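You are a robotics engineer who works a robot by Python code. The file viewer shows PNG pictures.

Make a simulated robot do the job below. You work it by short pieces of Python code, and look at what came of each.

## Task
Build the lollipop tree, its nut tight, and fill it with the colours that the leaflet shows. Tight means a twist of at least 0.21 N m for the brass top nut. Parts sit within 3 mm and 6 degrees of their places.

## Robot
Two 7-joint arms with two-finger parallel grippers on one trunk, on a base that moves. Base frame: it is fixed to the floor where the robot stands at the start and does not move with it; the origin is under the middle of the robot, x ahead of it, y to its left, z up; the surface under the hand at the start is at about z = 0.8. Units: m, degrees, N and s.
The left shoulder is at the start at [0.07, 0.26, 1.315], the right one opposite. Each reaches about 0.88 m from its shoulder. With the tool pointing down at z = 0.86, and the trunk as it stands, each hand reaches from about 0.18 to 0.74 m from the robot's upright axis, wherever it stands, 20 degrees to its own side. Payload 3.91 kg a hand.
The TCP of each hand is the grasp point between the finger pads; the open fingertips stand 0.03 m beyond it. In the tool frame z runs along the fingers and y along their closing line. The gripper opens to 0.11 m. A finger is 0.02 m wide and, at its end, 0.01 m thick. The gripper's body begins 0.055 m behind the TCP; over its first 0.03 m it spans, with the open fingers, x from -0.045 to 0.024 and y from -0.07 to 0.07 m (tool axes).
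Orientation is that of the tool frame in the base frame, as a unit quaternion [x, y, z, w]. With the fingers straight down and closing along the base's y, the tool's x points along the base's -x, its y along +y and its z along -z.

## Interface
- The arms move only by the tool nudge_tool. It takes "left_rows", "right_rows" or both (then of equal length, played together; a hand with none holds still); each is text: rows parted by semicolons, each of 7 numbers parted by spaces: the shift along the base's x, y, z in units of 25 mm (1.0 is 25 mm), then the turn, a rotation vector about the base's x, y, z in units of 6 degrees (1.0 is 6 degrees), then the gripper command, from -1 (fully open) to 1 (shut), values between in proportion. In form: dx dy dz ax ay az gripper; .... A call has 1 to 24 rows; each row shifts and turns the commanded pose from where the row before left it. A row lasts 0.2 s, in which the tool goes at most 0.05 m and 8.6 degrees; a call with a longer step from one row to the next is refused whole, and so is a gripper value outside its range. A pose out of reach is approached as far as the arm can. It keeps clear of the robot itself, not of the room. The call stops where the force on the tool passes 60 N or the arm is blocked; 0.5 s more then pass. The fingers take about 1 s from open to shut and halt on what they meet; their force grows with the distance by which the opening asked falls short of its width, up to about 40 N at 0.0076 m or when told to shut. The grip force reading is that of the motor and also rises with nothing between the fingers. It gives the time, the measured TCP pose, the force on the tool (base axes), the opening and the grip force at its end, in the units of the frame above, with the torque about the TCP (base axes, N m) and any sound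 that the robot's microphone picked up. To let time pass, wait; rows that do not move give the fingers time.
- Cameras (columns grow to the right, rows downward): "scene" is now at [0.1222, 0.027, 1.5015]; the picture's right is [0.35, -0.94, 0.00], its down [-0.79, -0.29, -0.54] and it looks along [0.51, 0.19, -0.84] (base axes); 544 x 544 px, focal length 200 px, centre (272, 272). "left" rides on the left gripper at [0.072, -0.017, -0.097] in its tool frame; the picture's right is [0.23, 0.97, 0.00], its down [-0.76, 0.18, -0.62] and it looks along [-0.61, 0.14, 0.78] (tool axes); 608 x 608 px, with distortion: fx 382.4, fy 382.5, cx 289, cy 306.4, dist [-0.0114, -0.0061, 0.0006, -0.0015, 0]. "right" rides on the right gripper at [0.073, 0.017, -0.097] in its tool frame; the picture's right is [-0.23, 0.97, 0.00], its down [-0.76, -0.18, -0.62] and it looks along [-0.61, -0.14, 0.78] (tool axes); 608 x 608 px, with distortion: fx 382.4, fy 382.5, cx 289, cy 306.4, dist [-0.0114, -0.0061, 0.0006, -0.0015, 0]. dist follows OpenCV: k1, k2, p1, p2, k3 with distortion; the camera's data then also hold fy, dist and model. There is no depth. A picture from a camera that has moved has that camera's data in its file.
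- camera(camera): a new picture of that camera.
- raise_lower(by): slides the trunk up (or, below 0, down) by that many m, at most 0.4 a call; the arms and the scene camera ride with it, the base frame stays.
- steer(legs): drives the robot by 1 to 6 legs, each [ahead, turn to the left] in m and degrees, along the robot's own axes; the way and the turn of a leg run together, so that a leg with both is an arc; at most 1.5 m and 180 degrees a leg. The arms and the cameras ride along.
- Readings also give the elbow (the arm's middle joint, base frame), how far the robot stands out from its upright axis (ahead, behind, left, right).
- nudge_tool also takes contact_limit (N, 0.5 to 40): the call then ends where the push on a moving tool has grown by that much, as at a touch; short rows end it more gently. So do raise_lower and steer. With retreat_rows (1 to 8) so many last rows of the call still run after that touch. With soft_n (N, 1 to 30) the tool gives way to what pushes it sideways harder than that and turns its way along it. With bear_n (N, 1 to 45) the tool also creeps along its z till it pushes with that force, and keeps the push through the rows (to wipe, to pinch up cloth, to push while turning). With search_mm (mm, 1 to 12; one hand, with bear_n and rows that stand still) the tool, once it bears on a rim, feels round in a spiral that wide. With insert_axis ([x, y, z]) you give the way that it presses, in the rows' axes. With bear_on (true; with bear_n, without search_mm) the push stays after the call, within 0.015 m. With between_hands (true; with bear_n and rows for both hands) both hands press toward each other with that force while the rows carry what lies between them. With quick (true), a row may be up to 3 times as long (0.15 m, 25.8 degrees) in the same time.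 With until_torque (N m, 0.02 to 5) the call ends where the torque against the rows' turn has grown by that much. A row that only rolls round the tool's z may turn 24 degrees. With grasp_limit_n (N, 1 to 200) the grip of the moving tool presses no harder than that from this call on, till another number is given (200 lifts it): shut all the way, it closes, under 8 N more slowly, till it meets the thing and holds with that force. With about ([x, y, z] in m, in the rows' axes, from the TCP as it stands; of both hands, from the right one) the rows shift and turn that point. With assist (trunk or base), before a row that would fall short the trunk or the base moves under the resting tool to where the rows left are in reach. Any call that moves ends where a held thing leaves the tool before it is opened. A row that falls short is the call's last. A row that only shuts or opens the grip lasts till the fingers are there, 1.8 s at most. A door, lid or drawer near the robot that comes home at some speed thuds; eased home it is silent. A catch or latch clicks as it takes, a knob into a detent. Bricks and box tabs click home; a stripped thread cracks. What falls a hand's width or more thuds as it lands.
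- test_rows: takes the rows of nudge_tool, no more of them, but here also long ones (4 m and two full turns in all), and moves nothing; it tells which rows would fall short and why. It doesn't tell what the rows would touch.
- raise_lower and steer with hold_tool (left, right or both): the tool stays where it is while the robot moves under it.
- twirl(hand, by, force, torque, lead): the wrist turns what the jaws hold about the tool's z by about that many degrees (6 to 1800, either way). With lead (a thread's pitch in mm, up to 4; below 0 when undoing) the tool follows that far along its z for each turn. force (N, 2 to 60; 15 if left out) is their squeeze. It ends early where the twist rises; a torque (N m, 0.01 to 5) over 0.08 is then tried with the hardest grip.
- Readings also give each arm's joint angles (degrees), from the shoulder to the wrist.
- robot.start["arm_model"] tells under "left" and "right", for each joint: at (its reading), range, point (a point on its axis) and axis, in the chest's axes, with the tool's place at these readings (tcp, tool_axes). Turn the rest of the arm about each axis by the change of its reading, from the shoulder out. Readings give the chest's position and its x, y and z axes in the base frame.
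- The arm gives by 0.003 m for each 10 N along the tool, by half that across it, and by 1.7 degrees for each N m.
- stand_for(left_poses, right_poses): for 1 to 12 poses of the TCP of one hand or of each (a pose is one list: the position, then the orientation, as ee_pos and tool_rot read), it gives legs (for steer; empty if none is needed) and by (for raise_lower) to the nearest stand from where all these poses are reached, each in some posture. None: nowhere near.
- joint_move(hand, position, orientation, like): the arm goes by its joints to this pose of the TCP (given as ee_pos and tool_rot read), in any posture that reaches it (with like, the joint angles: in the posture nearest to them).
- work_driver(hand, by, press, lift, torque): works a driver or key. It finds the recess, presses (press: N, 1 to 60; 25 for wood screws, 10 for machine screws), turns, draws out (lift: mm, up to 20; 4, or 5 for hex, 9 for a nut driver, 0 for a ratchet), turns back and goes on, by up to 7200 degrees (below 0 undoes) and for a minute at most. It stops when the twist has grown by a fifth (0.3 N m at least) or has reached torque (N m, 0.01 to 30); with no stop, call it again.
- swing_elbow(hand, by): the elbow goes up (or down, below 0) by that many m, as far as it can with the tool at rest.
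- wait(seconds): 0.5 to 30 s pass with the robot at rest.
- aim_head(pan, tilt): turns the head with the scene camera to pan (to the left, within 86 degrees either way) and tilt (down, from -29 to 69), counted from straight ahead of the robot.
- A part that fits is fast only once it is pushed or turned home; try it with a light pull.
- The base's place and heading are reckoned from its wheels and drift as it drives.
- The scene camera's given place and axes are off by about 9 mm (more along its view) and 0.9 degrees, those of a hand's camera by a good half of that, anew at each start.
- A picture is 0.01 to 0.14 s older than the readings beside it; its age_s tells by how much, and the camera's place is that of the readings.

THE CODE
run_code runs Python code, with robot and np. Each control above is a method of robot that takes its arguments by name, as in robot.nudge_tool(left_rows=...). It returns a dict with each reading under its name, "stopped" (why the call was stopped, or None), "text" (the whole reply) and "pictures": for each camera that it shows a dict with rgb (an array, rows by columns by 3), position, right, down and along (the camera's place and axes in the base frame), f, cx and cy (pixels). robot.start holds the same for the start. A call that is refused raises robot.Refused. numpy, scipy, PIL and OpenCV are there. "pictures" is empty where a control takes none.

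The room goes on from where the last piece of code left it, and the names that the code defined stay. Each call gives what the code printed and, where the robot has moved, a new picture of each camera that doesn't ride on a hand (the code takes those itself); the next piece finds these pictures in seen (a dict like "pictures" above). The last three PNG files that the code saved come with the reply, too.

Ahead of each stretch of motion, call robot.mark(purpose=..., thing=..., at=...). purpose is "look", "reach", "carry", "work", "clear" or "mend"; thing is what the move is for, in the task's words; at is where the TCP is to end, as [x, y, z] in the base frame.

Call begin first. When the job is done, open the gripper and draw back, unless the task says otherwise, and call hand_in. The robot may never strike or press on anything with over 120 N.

Request:
begin()

```text
The code runs in /workdir/runs/start0.
clock: 0.0
left_ee_pos: [0.5035, 0.3834, 1.1129]
left_tool_rot: [0.001, 1.0, 0.0, 0.0]
left_contact_force: [-0.7, -0.9, 0.3]
left_ft_torque: [0.02, -0.01, 0.01]
left_grip_width: 0.1103
left_finger_force: 0.1
left_joint angles: [110.6, 50.4, -109.5, 103.9, -83.6, 11.8, 141.8]
left_elbow: [0.3183, 0.5336, 1.3992]
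right_ee_pos: [0.4589, -0.1583, 1.129]
right_tool_rot: [0.0, 1.0, 0.0, -0.001]
right_contact_force: [0.3, 0.2, -0.5]
right_ft_torque: [0.0, 0.03, 0.0]
right_grip_width: 0.11
right_finger_force: 0.1
right_joint angles: [131.1, 13.6, -136.3, 119.3, -42.3, 20.0, -172.5]
right_elbow: [0.3652, -0.325, 1.5453]
trunk travel left (down, up): [-0.825, 0.115]
robot x, y, heading: [-0.0003, -0.0019, 0.0]
stands out: [0.557, 0.284, 0.611, 0.402]
chest position: [-0.0006, 0.0002, 1.3143]
chest axes: [[1.0, 0.0, -0.0002], [0.0, 1.0, -0.0001], [0.0002, 0.0001, 1.0]]
head pan, tilt: [20.4, 57.2]
at 0 s; pictures: scene
```

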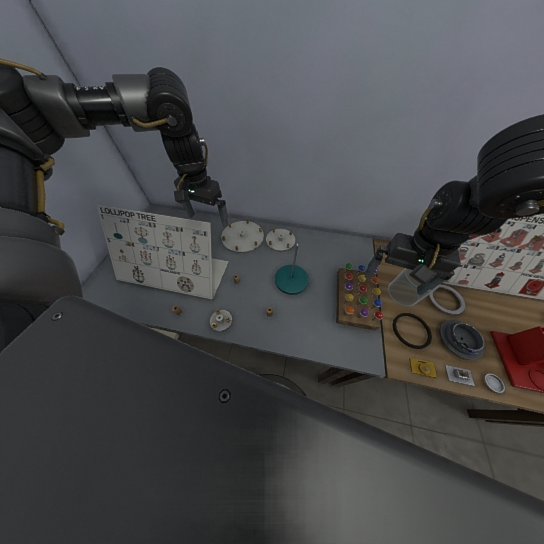

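```python
from PIL import Image
import cv2, json
print(robot.start.keys())
print(robot.start['text'][:200])
print(json.dumps(robot.start['arm_model'],default=str)[:3000])
P={}
for c in ['scene','left','right']:
    r=robot.camera(camera=c)
    p=r['pictures'][c]; P[c]=p
    print(c,{k:v for k,v in p.items() if k!='rgb'})
    im=Image.fromarray(p['rgb'])
    if c=='scene':
        im=im.crop((80,170,420,400)).resize((1360,920),Image.LANCZOS)
    else: im=im.resize((1216,1216),Image.LANCZOS)
    im.save(f'{c}0.png')
```

```text
dict_keys(['stopped', 'text', 'clock', 'left_ee_pos', 'left_tool_rot', 'left_contact_force', 'left_ft_torque', 'left_grip_width', 'left_finger_force', 'left_joint angles', 'left_elbow', 'right_ee_pos', 'right_tool_rot', 'right_contact_force', 'right_ft_torque', 'right_grip_width', 'right_finger_force', 'right_joint angles', 'right_elbow', 'trunk travel left (down, up)', 'robot x, y, heading', 'stands out', 'chest position', 'chest axes', 'head pan, tilt', 'pictures', 'arm_model'])
clock: 0.0
left_ee_pos: [0.5035, 0.3834, 1.1129]
left_tool_rot: [0.001, 1.0, 0.0, 0.0]
left_contact_force: [-0.7, -0.9, 0.3]
left_ft_torque: [0.02, -0.01, 0.01]
left_grip_width: 0.1103
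left_finger_for
{"left": {"at": [110.61, 50.44, -109.49, 103.85, -83.65, 11.82, 141.84], "range": [[-66.0, 170.0], [-23.0, 147.0], [-147.0, 147.0], [2.0, 144.0], [-84.0, 84.0], [-115.0, 115.0], [-172.0, 172.0]], "point": [[0.0698, 0.1876, 0.0001], [0.0698, 0.26, 0.0001], [0.1374, 0.3475, 0.0256], [0.3201, 0.5331, 0.0833], [0.4906, 0.3737, 0.0645], [0.503, 0.3835, -0.0114], [0.503, 0.3835, -0.0664]], "axis": [[0.0, -1.0, -0.0001], [-0.3522, -0.0001, 0.9359], [-0.5961, -0.7709, -0.2244], [0.0913, 0.2126, -0.9729], [-0.7698, -0.6047, -0.2044], [-0.6178, 0.7863, 0.0001], [0.0004, 0.0001, 1.0]], "slides": [false, false, false, false, false, false, false], "tcp": [0.5029, 0.3835, -0.2014], "tool_axes": [[-1.0, 0.0, 0.0004], [0.0, 1.0, -0.0001], [-0.0004, -0.0001, -1.0]]}, "right": {"at": [131.08, 13.6, -136.32, 119.29, -42.31, 20.03, -172.46], "range": [[-66.0, 170.0], [-23.0, 147.0], [-147.0, 147.0], [2.0, 144.0], [-84.0, 84.0], [-115.0, 115.0], [-172.0, 172.0]], "point": [[0.0698, -0.188, 0.0001], [0.0698, -0.2603, 0.0001], [0.1529, -0.287, 0.0726], [0.3655, -0.3285, 0.2282], [0.4322, -0.1621, 0.0776], [0.4585, -0.1586, 0.0048], [0.4585, -0.1586, -0.0502]], "axis": [[0.0, -1.0, -0.0001], [0.6572, 0.0001, -0.7537], [0.7326, -0.2352, 0.6388], [-0.3258, 0.7028, 0.6324], [0.9313, 0.1233, 0.3428], [-0.1313, 0.9913, 0.0], [0.0002, 0.0001, -1.0]], "slides": [false, false, false, false, false, false, false], "tcp": [0.4586, -0.1586, -0.1852], "tool_axes": [[-1.0, 0.0, -0.0002], [0.0, 1.0, 0.0001], [0.0002, 0.0001, -1.0]]}}
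scene {'position': array([0.1222, 0.027 , 1.5015]), 'right': array([ 3.487e-01, -9.372e-01,  1.000e-04]), 'down': array([-0.7878, -0.2931, -0.5417]), 'along': array([ 0.5077,  0.1888, -0.8406]), 'f': 200.5, 'cx': 272.0, 'cy': 272.0, 'age_s': 0.126}
left {'position': array([0.4298, 0.3664, 1.2118]), 'right': array([-2.286e-01,  9.736e-01,  1.000e-04]), 'down': array([0.7616, 0.1787, 0.623 ]), 'along': array([ 0.6064,  0.1424, -0.7823]), 'f': 382.4, 'cx': 289.0, 'cy': 306.4, 'fy': 382.5, 'dist': array([-0.0114, -0.0061,  0.0006, -0.0015,  0.    ]), 'model': 'radial', 'age_s': 0.12}
right {'position': array([ 0.385 , -0.1422,  1.2262]), 'right': array([ 2.277e-01,  9.737e-01, -7.000e-04]), 'down': array([ 0.7615, -0.1776,  0.6233]), 'along': array([ 0.6068, -0.1424, -0.7819]), 'f': 382.4, 'cx': 289.0, 'cy': 306.4, 'fy': 382.5, 'dist': array([-0.0114, -0.0061,  0.0006, -0.0015,  0.    ]), 'model': 'radial', 'age_s': 0.108}
at 0 s; pictures: scene0.png, left0.png, right0.png
```

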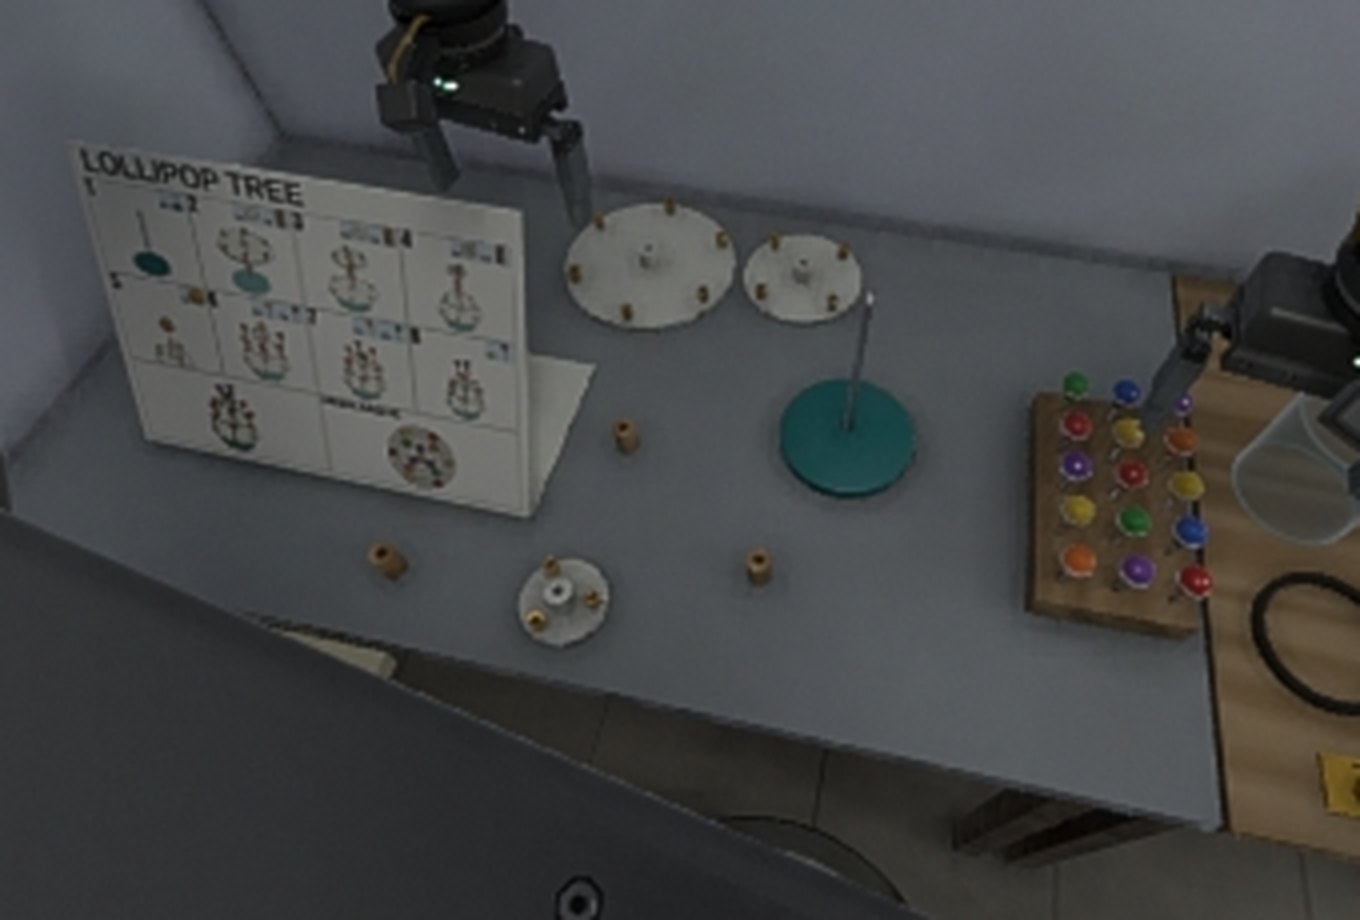

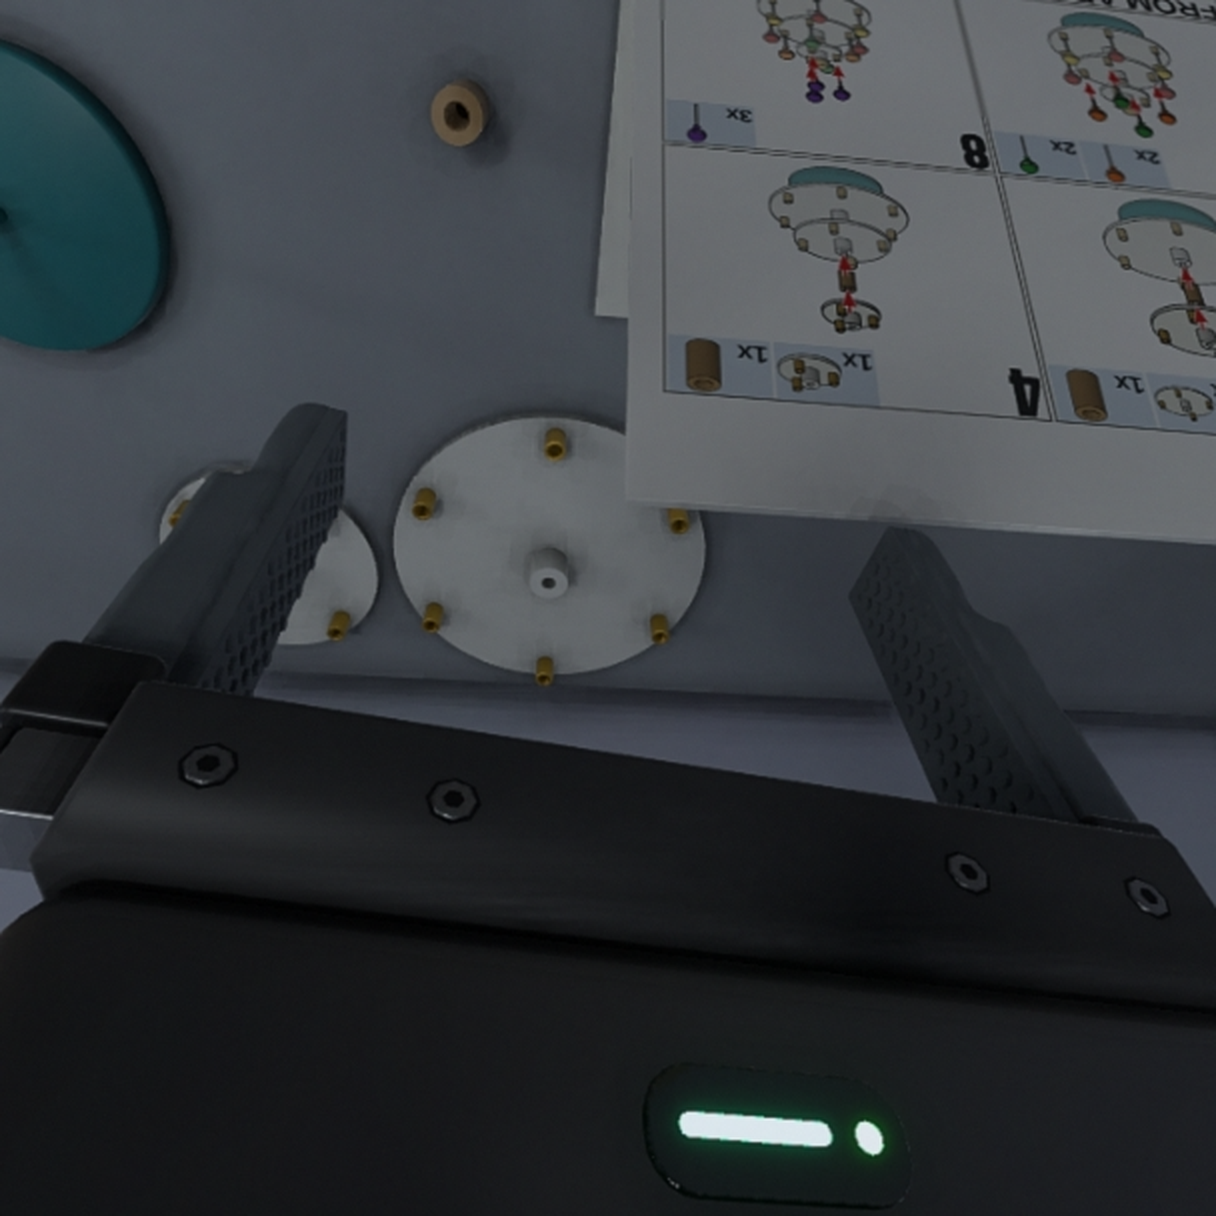

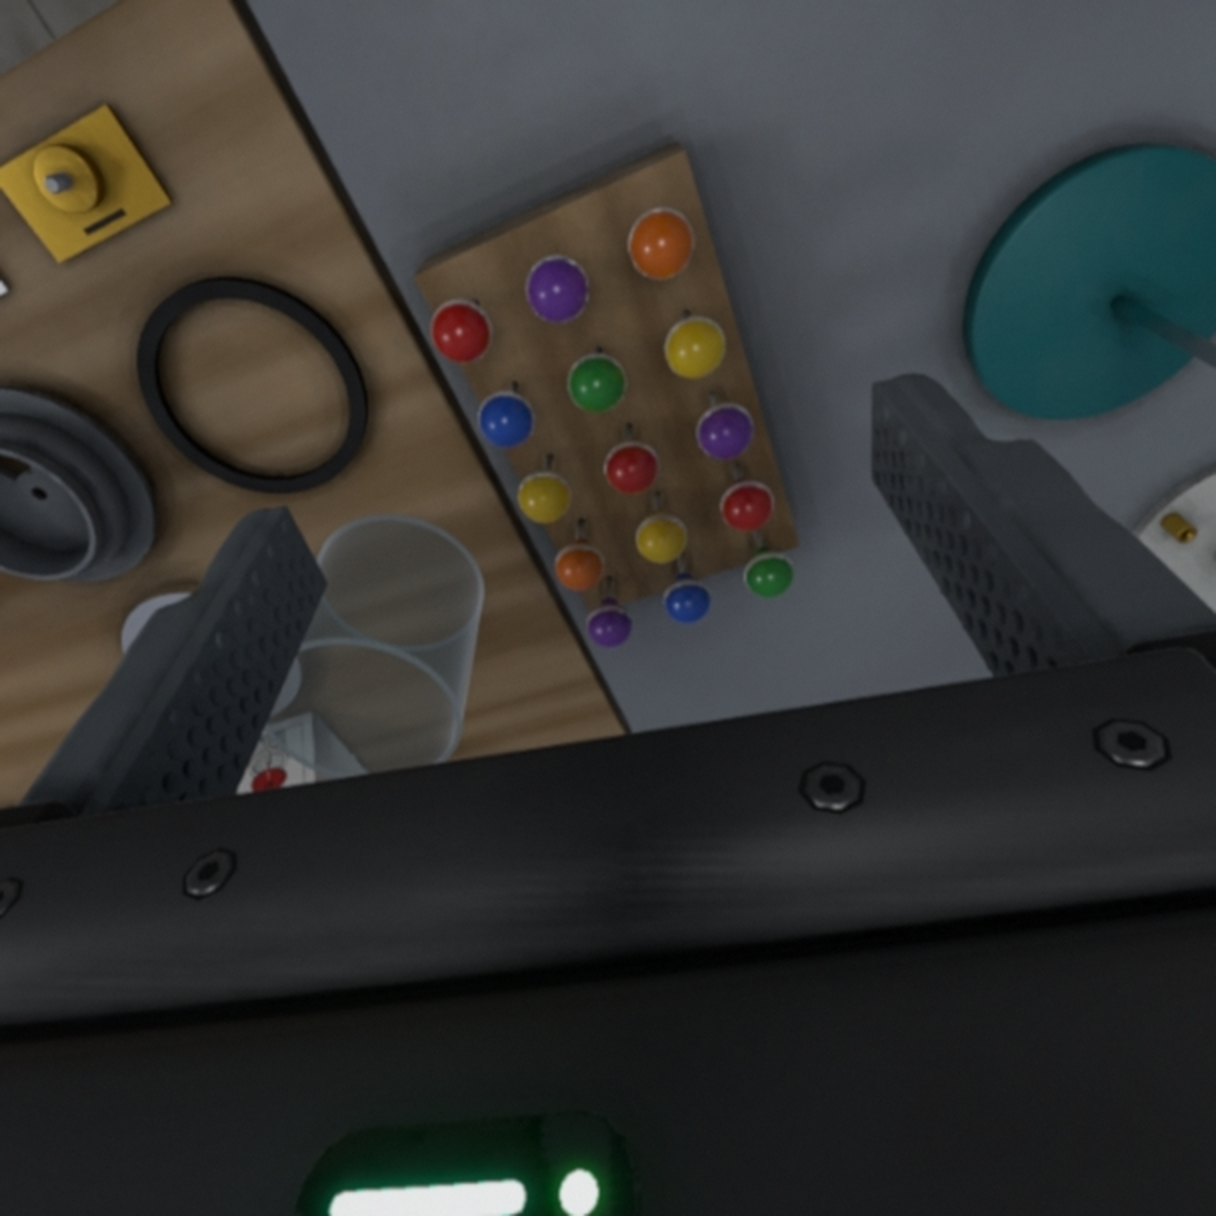

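```python
from scipy.spatial.transform import Rotation as Rot
np.set_printoptions(precision=4,suppress=True)
def shot(c,n=1):
    ims=[]
    for i in range(n):
        p=robot.camera(camera=c)['pictures'][c]; ims.append(p['rgb'].astype(float))
    p=dict(p); p['rgb']=np.clip(np.mean(ims,0),0,255).astype(np.uint8); p['name']=c
    return p
def KD(p):
    K=np.array([[p['f'],0,p['cx']],[0,p.get('fy',p['f']),p['cy']],[0,0,1.]])
    D=np.array(p.get('dist',np.zeros(5)),float)
    return K,D
def Rm(p): 
    R=np.array([p['right'],p['down'],p['along']],float).T
    u,s,vt=np.linalg.svd(R); return u@vt
def ray(p,u,v):
    K,D=KD(p)
    x=cv2.undistortPoints(np.array([[[u,v]]],float),K,D)[0,0]
    d=Rm(p)@np.array([x[0],x[1],1]); return d/np.linalg.norm(d)
def onz(p,u,v,z):
    d=ray(p,u,v); o=np.array(p['position']); return o+d*(z-o[2])/d[2]
def proj(p,X):
    X=np.atleast_2d(np.array(X,float)); K,D=KD(p)
    c=(X-np.array(p['position']))@Rm(p)
    uv=cv2.projectPoints(c,np.zeros(3),np.zeros(3),K,D)[0][:,0]
    return uv
def tri(obs):
    A=np.zeros((3,3));b=np.zeros(3)
    for p,u,v in obs:
        d=ray(p,u,v);M=np.eye(3)-np.outer(d,d);A+=M;b+=M@np.array(p['position'])
    X=np.linalg.solve(A,b)
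    return X,[np.round(proj(p,X)[0]-[u,v],1) for p,u,v in obs]
def view(p,name,box=None,s=None,gain=1.0,rot=False,grid=0):
    a=p['rgb'] if isinstance(p,dict) else p
    if box is None: box=(0,0,a.shape[1],a.shape[0])
    if s is None: s=max(1,int(1200/max(box[2]-box[0],box[3]-box[1])+0.3))
    a=np.clip(a.astype(float)*gain,0,255).astype(np.uint8)
    im=Image.fromarray(a).crop(box); im=im.resize((im.width*s,im.height*s),Image.BICUBIC)
    if grid:
        from PIL import ImageDraw
        d=ImageDraw.Draw(im)
        for x in range(-(-box[0]//grid)*grid,box[2],grid):
            X=(x-box[0]+.5)*s; d.line([(X,0),(X,8)],fill=(255,255,0)); d.text((X+2,8),str(x),fill=(255,255,0))
        for y in range(-(-box[1]//grid)*grid,box[3],grid):
            Y=(y-box[1]+.5)*s; d.line([(0,Y),(8,Y)],fill=(255,255,0)); d.text((10,Y-5),str(y),fill=(255,255,0))
    if rot: im=im.rotate(180)
    im.save(name); return s
S0=shot('scene',8); L0=shot('left',6); R0=shot('right',6)
view(S0,'a.png',(90,195,240,315),9,1.6,grid=10)
view(S0,'b.png',(150,200,400,360),6,1.6,grid=10)
view(L0,'c.png',(300,0,608,280),4,1.9,rot=True)
sp={'spA':(236.5,280),'spB':(269.7,313),'spC':(177.5,311),'big':(242.5,236),'mid':(281,240),'small':(221,321),'base':(292,280),'leafBL':(116.5,280),'leafBR':(212.5,299.5),'leaffoot':(229,261.5),'tblfront':(384,377),'tblback':(373,239),'tblbl':(150,204),'tblfl':(81,289)}
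for k,(u,v) in sp.items(): print(k,onz(S0,u,v,0.8))
print(tri([(S0,236.5,277),(L0,229.5,58)]))
print(tri([(S0,242,232.5),(L0,274,291)]))
print(tri([(S0,350,310),(R0,330,121)]))
print(tri([(S0,210.5,222.5),(L0,313,250)]))
print(tri([(S0,292,277),(R0,560,152)]))
```

```text
spA [0.4595 0.3061 0.8   ]
spB [0.3748 0.1299 0.8   ]
spC [0.2632 0.4523 0.8   ]
big [0.6864 0.385  0.8   ]
mid [0.726 0.207 0.8  ]
small [0.2855 0.2834 0.8   ]
base [0.538 0.095 0.8  ]
leafBL [0.2897 0.7625 0.8   ]
leafBR [0.3493 0.3542 0.8   ]
leaffoot [0.5317 0.3769 0.8   ]
tblfront [ 0.3031 -0.2777  0.8   ]
tblback [ 0.8813 -0.1925  0.8   ]
tblbl [0.7231 0.9438 0.8   ]
tblfl [0.2083 0.8632 0.8   ]
(array([0.4821, 0.3205, 0.7802]), [array([-0.,  0.]), array([-0.1,  0.1])])
(array([0.7548, 0.4227, 0.7518]), [array([ 0.6, -1.2]), array([ 1.8, -4.2])])
(array([ 0.4714, -0.1296,  0.8453]), [array([-1. , -1.8]), array([-6. , -4.6])])
(array([0.5382, 0.408 , 1.0103]), [array([ 0.4, -0.4]), array([ 2.1, -2.8])])
(array([0.5554, 0.1014, 0.8145]), [array([ 0.1, -2.8]), array([-4.5, -9.8])])
at 0 s; pictures: a.png, b.png, c.png
```

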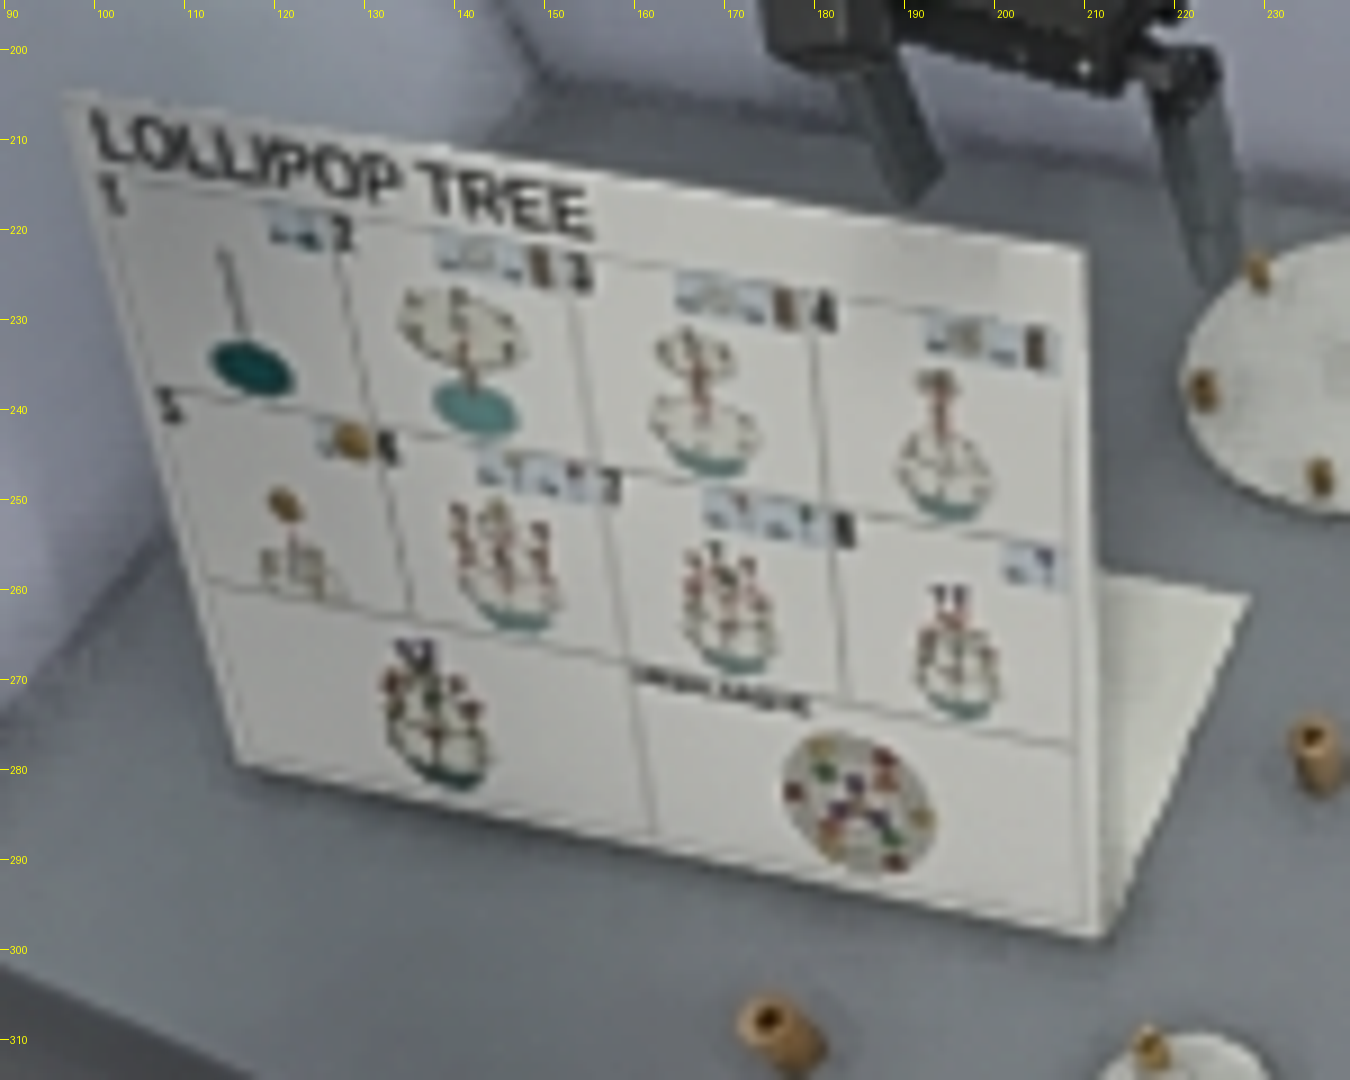

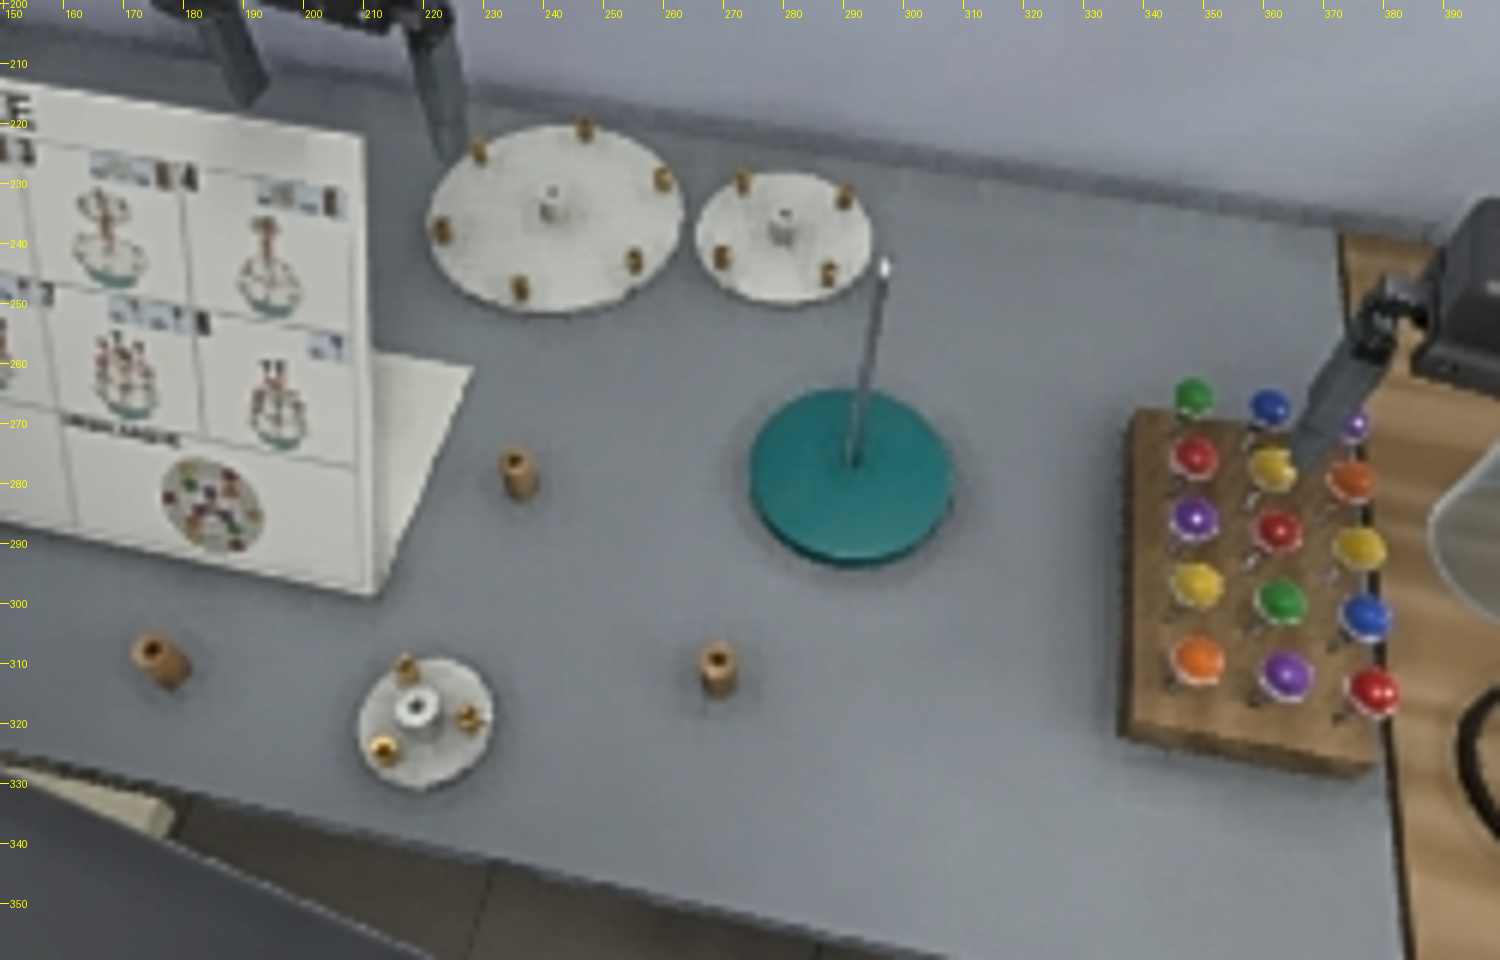

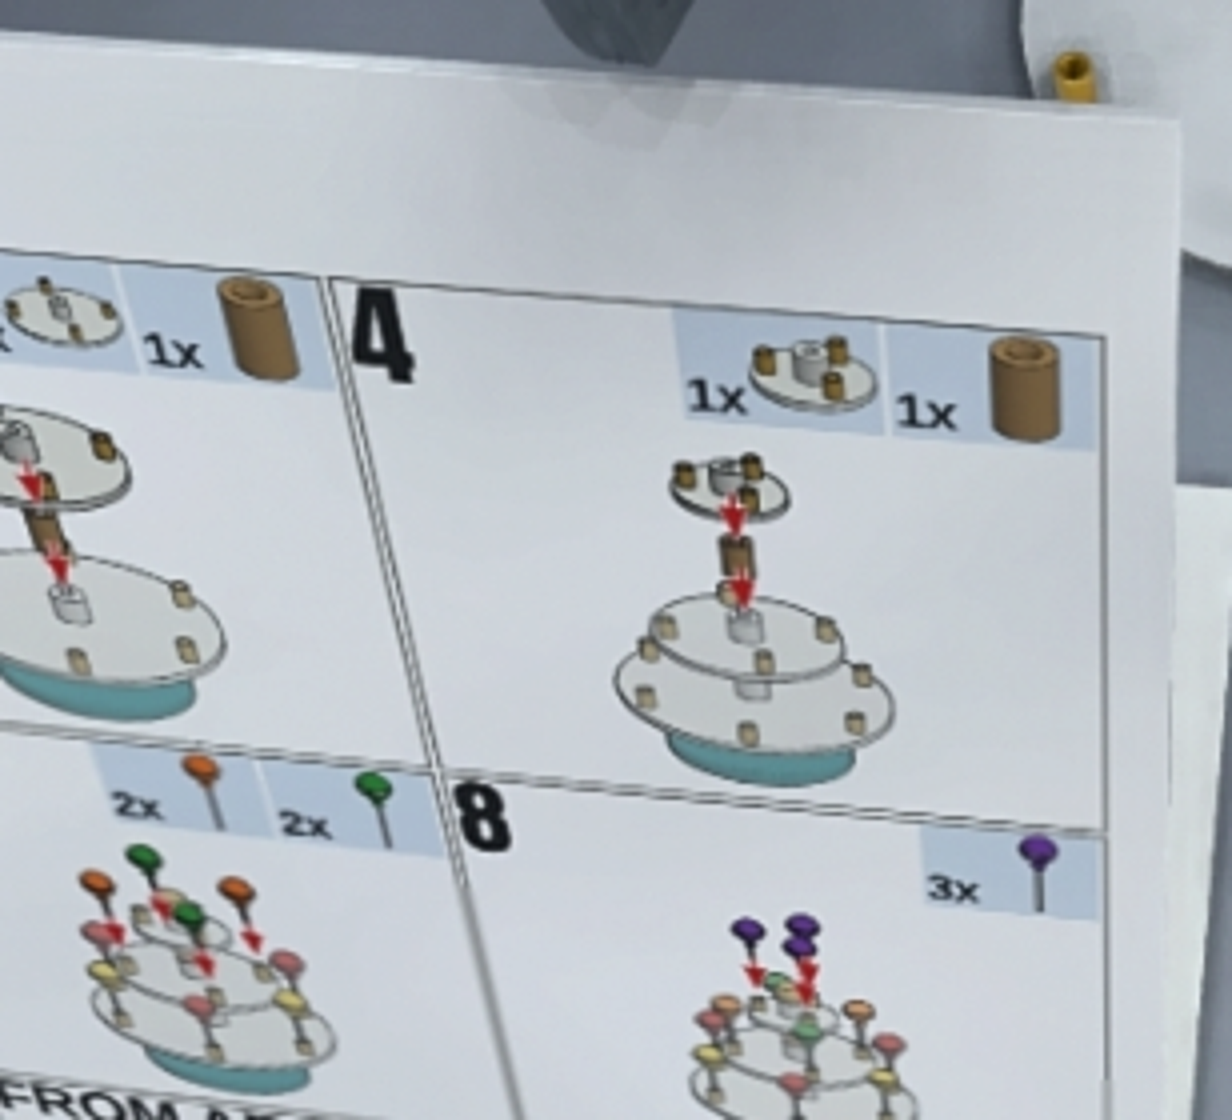

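```python
view(S0,'a.png',(40,170,544,440),3,1.7,grid=20)
view(S0,'b.png',(195,295,245,345),20,1.5,grid=5)
view(L0,'c.png',(0,0,608,400),2,1.9,rot=True)
```

```text
at 0 s; pictures: a.png, b.png, c.png
```

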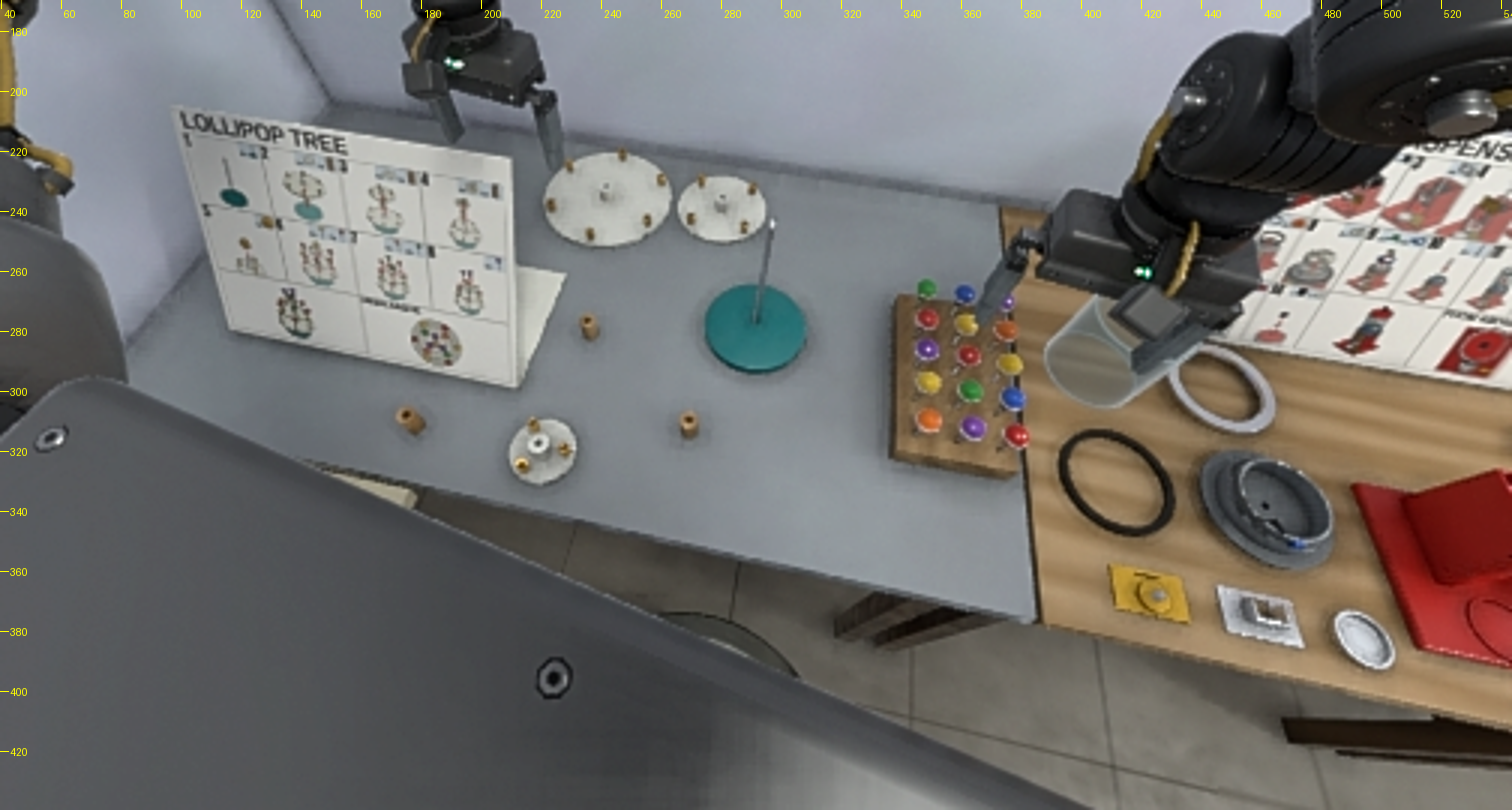

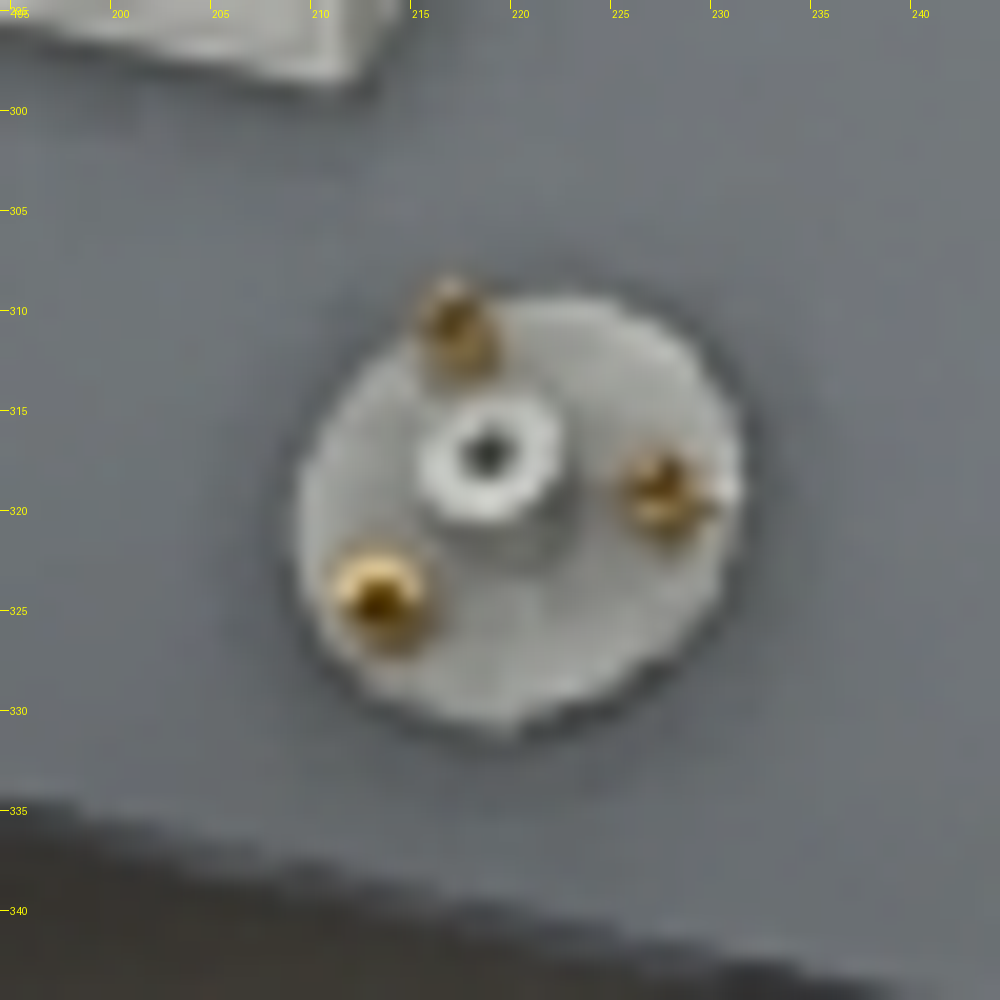

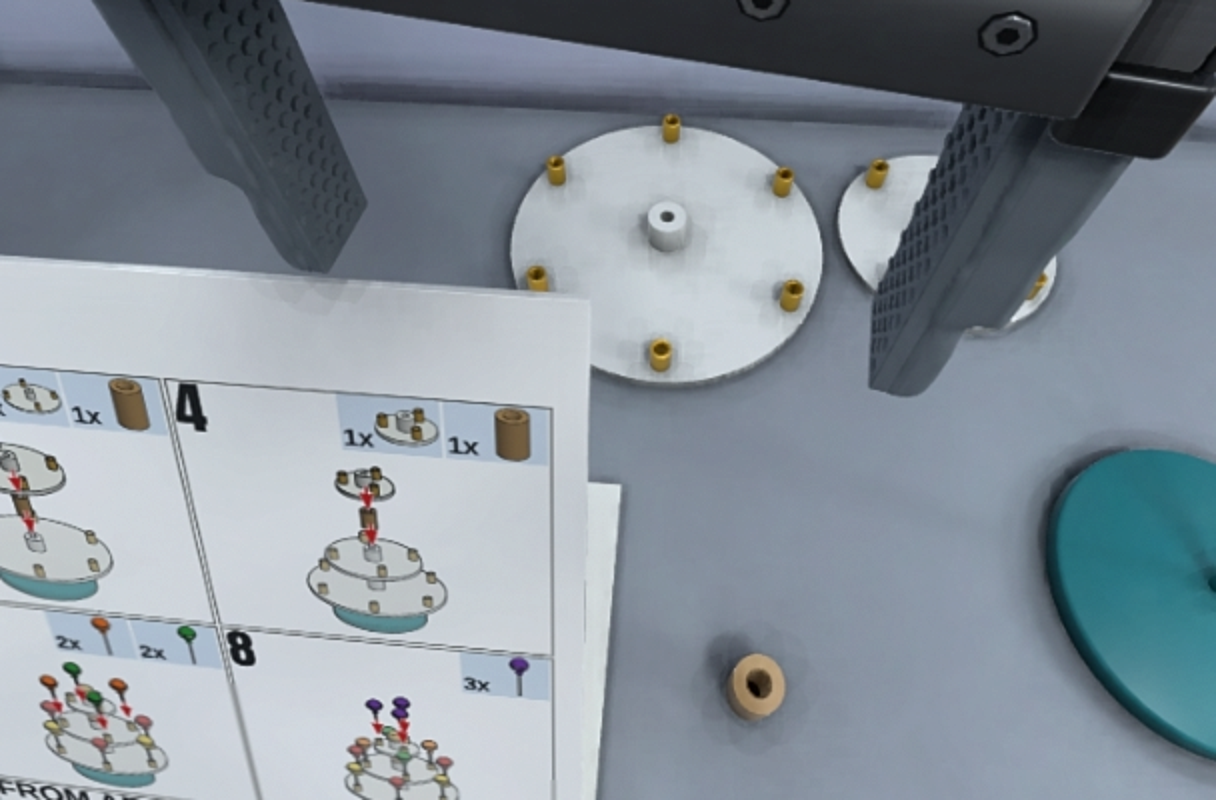

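```python
view(L0,'a.png',(0,0,400,380),3,1.9,grid=20)
view(R0,'b.png',(190,50,608,350),3,1.6,grid=20)
view(S0,'c.png',(215,210,395,335),8,1.6,grid=5)
print(onz(S0,275,375,0.3),onz(S0,275,375,0.1),onz(S0,303,393,0.3),onz(S0,303,393,0.1))
```

```text
[0.2384 0.053  0.3   ] [0.2578 0.0573 0.1   ] [ 0.2109 -0.1099  0.3   ] [ 0.2257 -0.1327  0.1   ]
at 0 s; pictures: a.png, b.png, c.png
```

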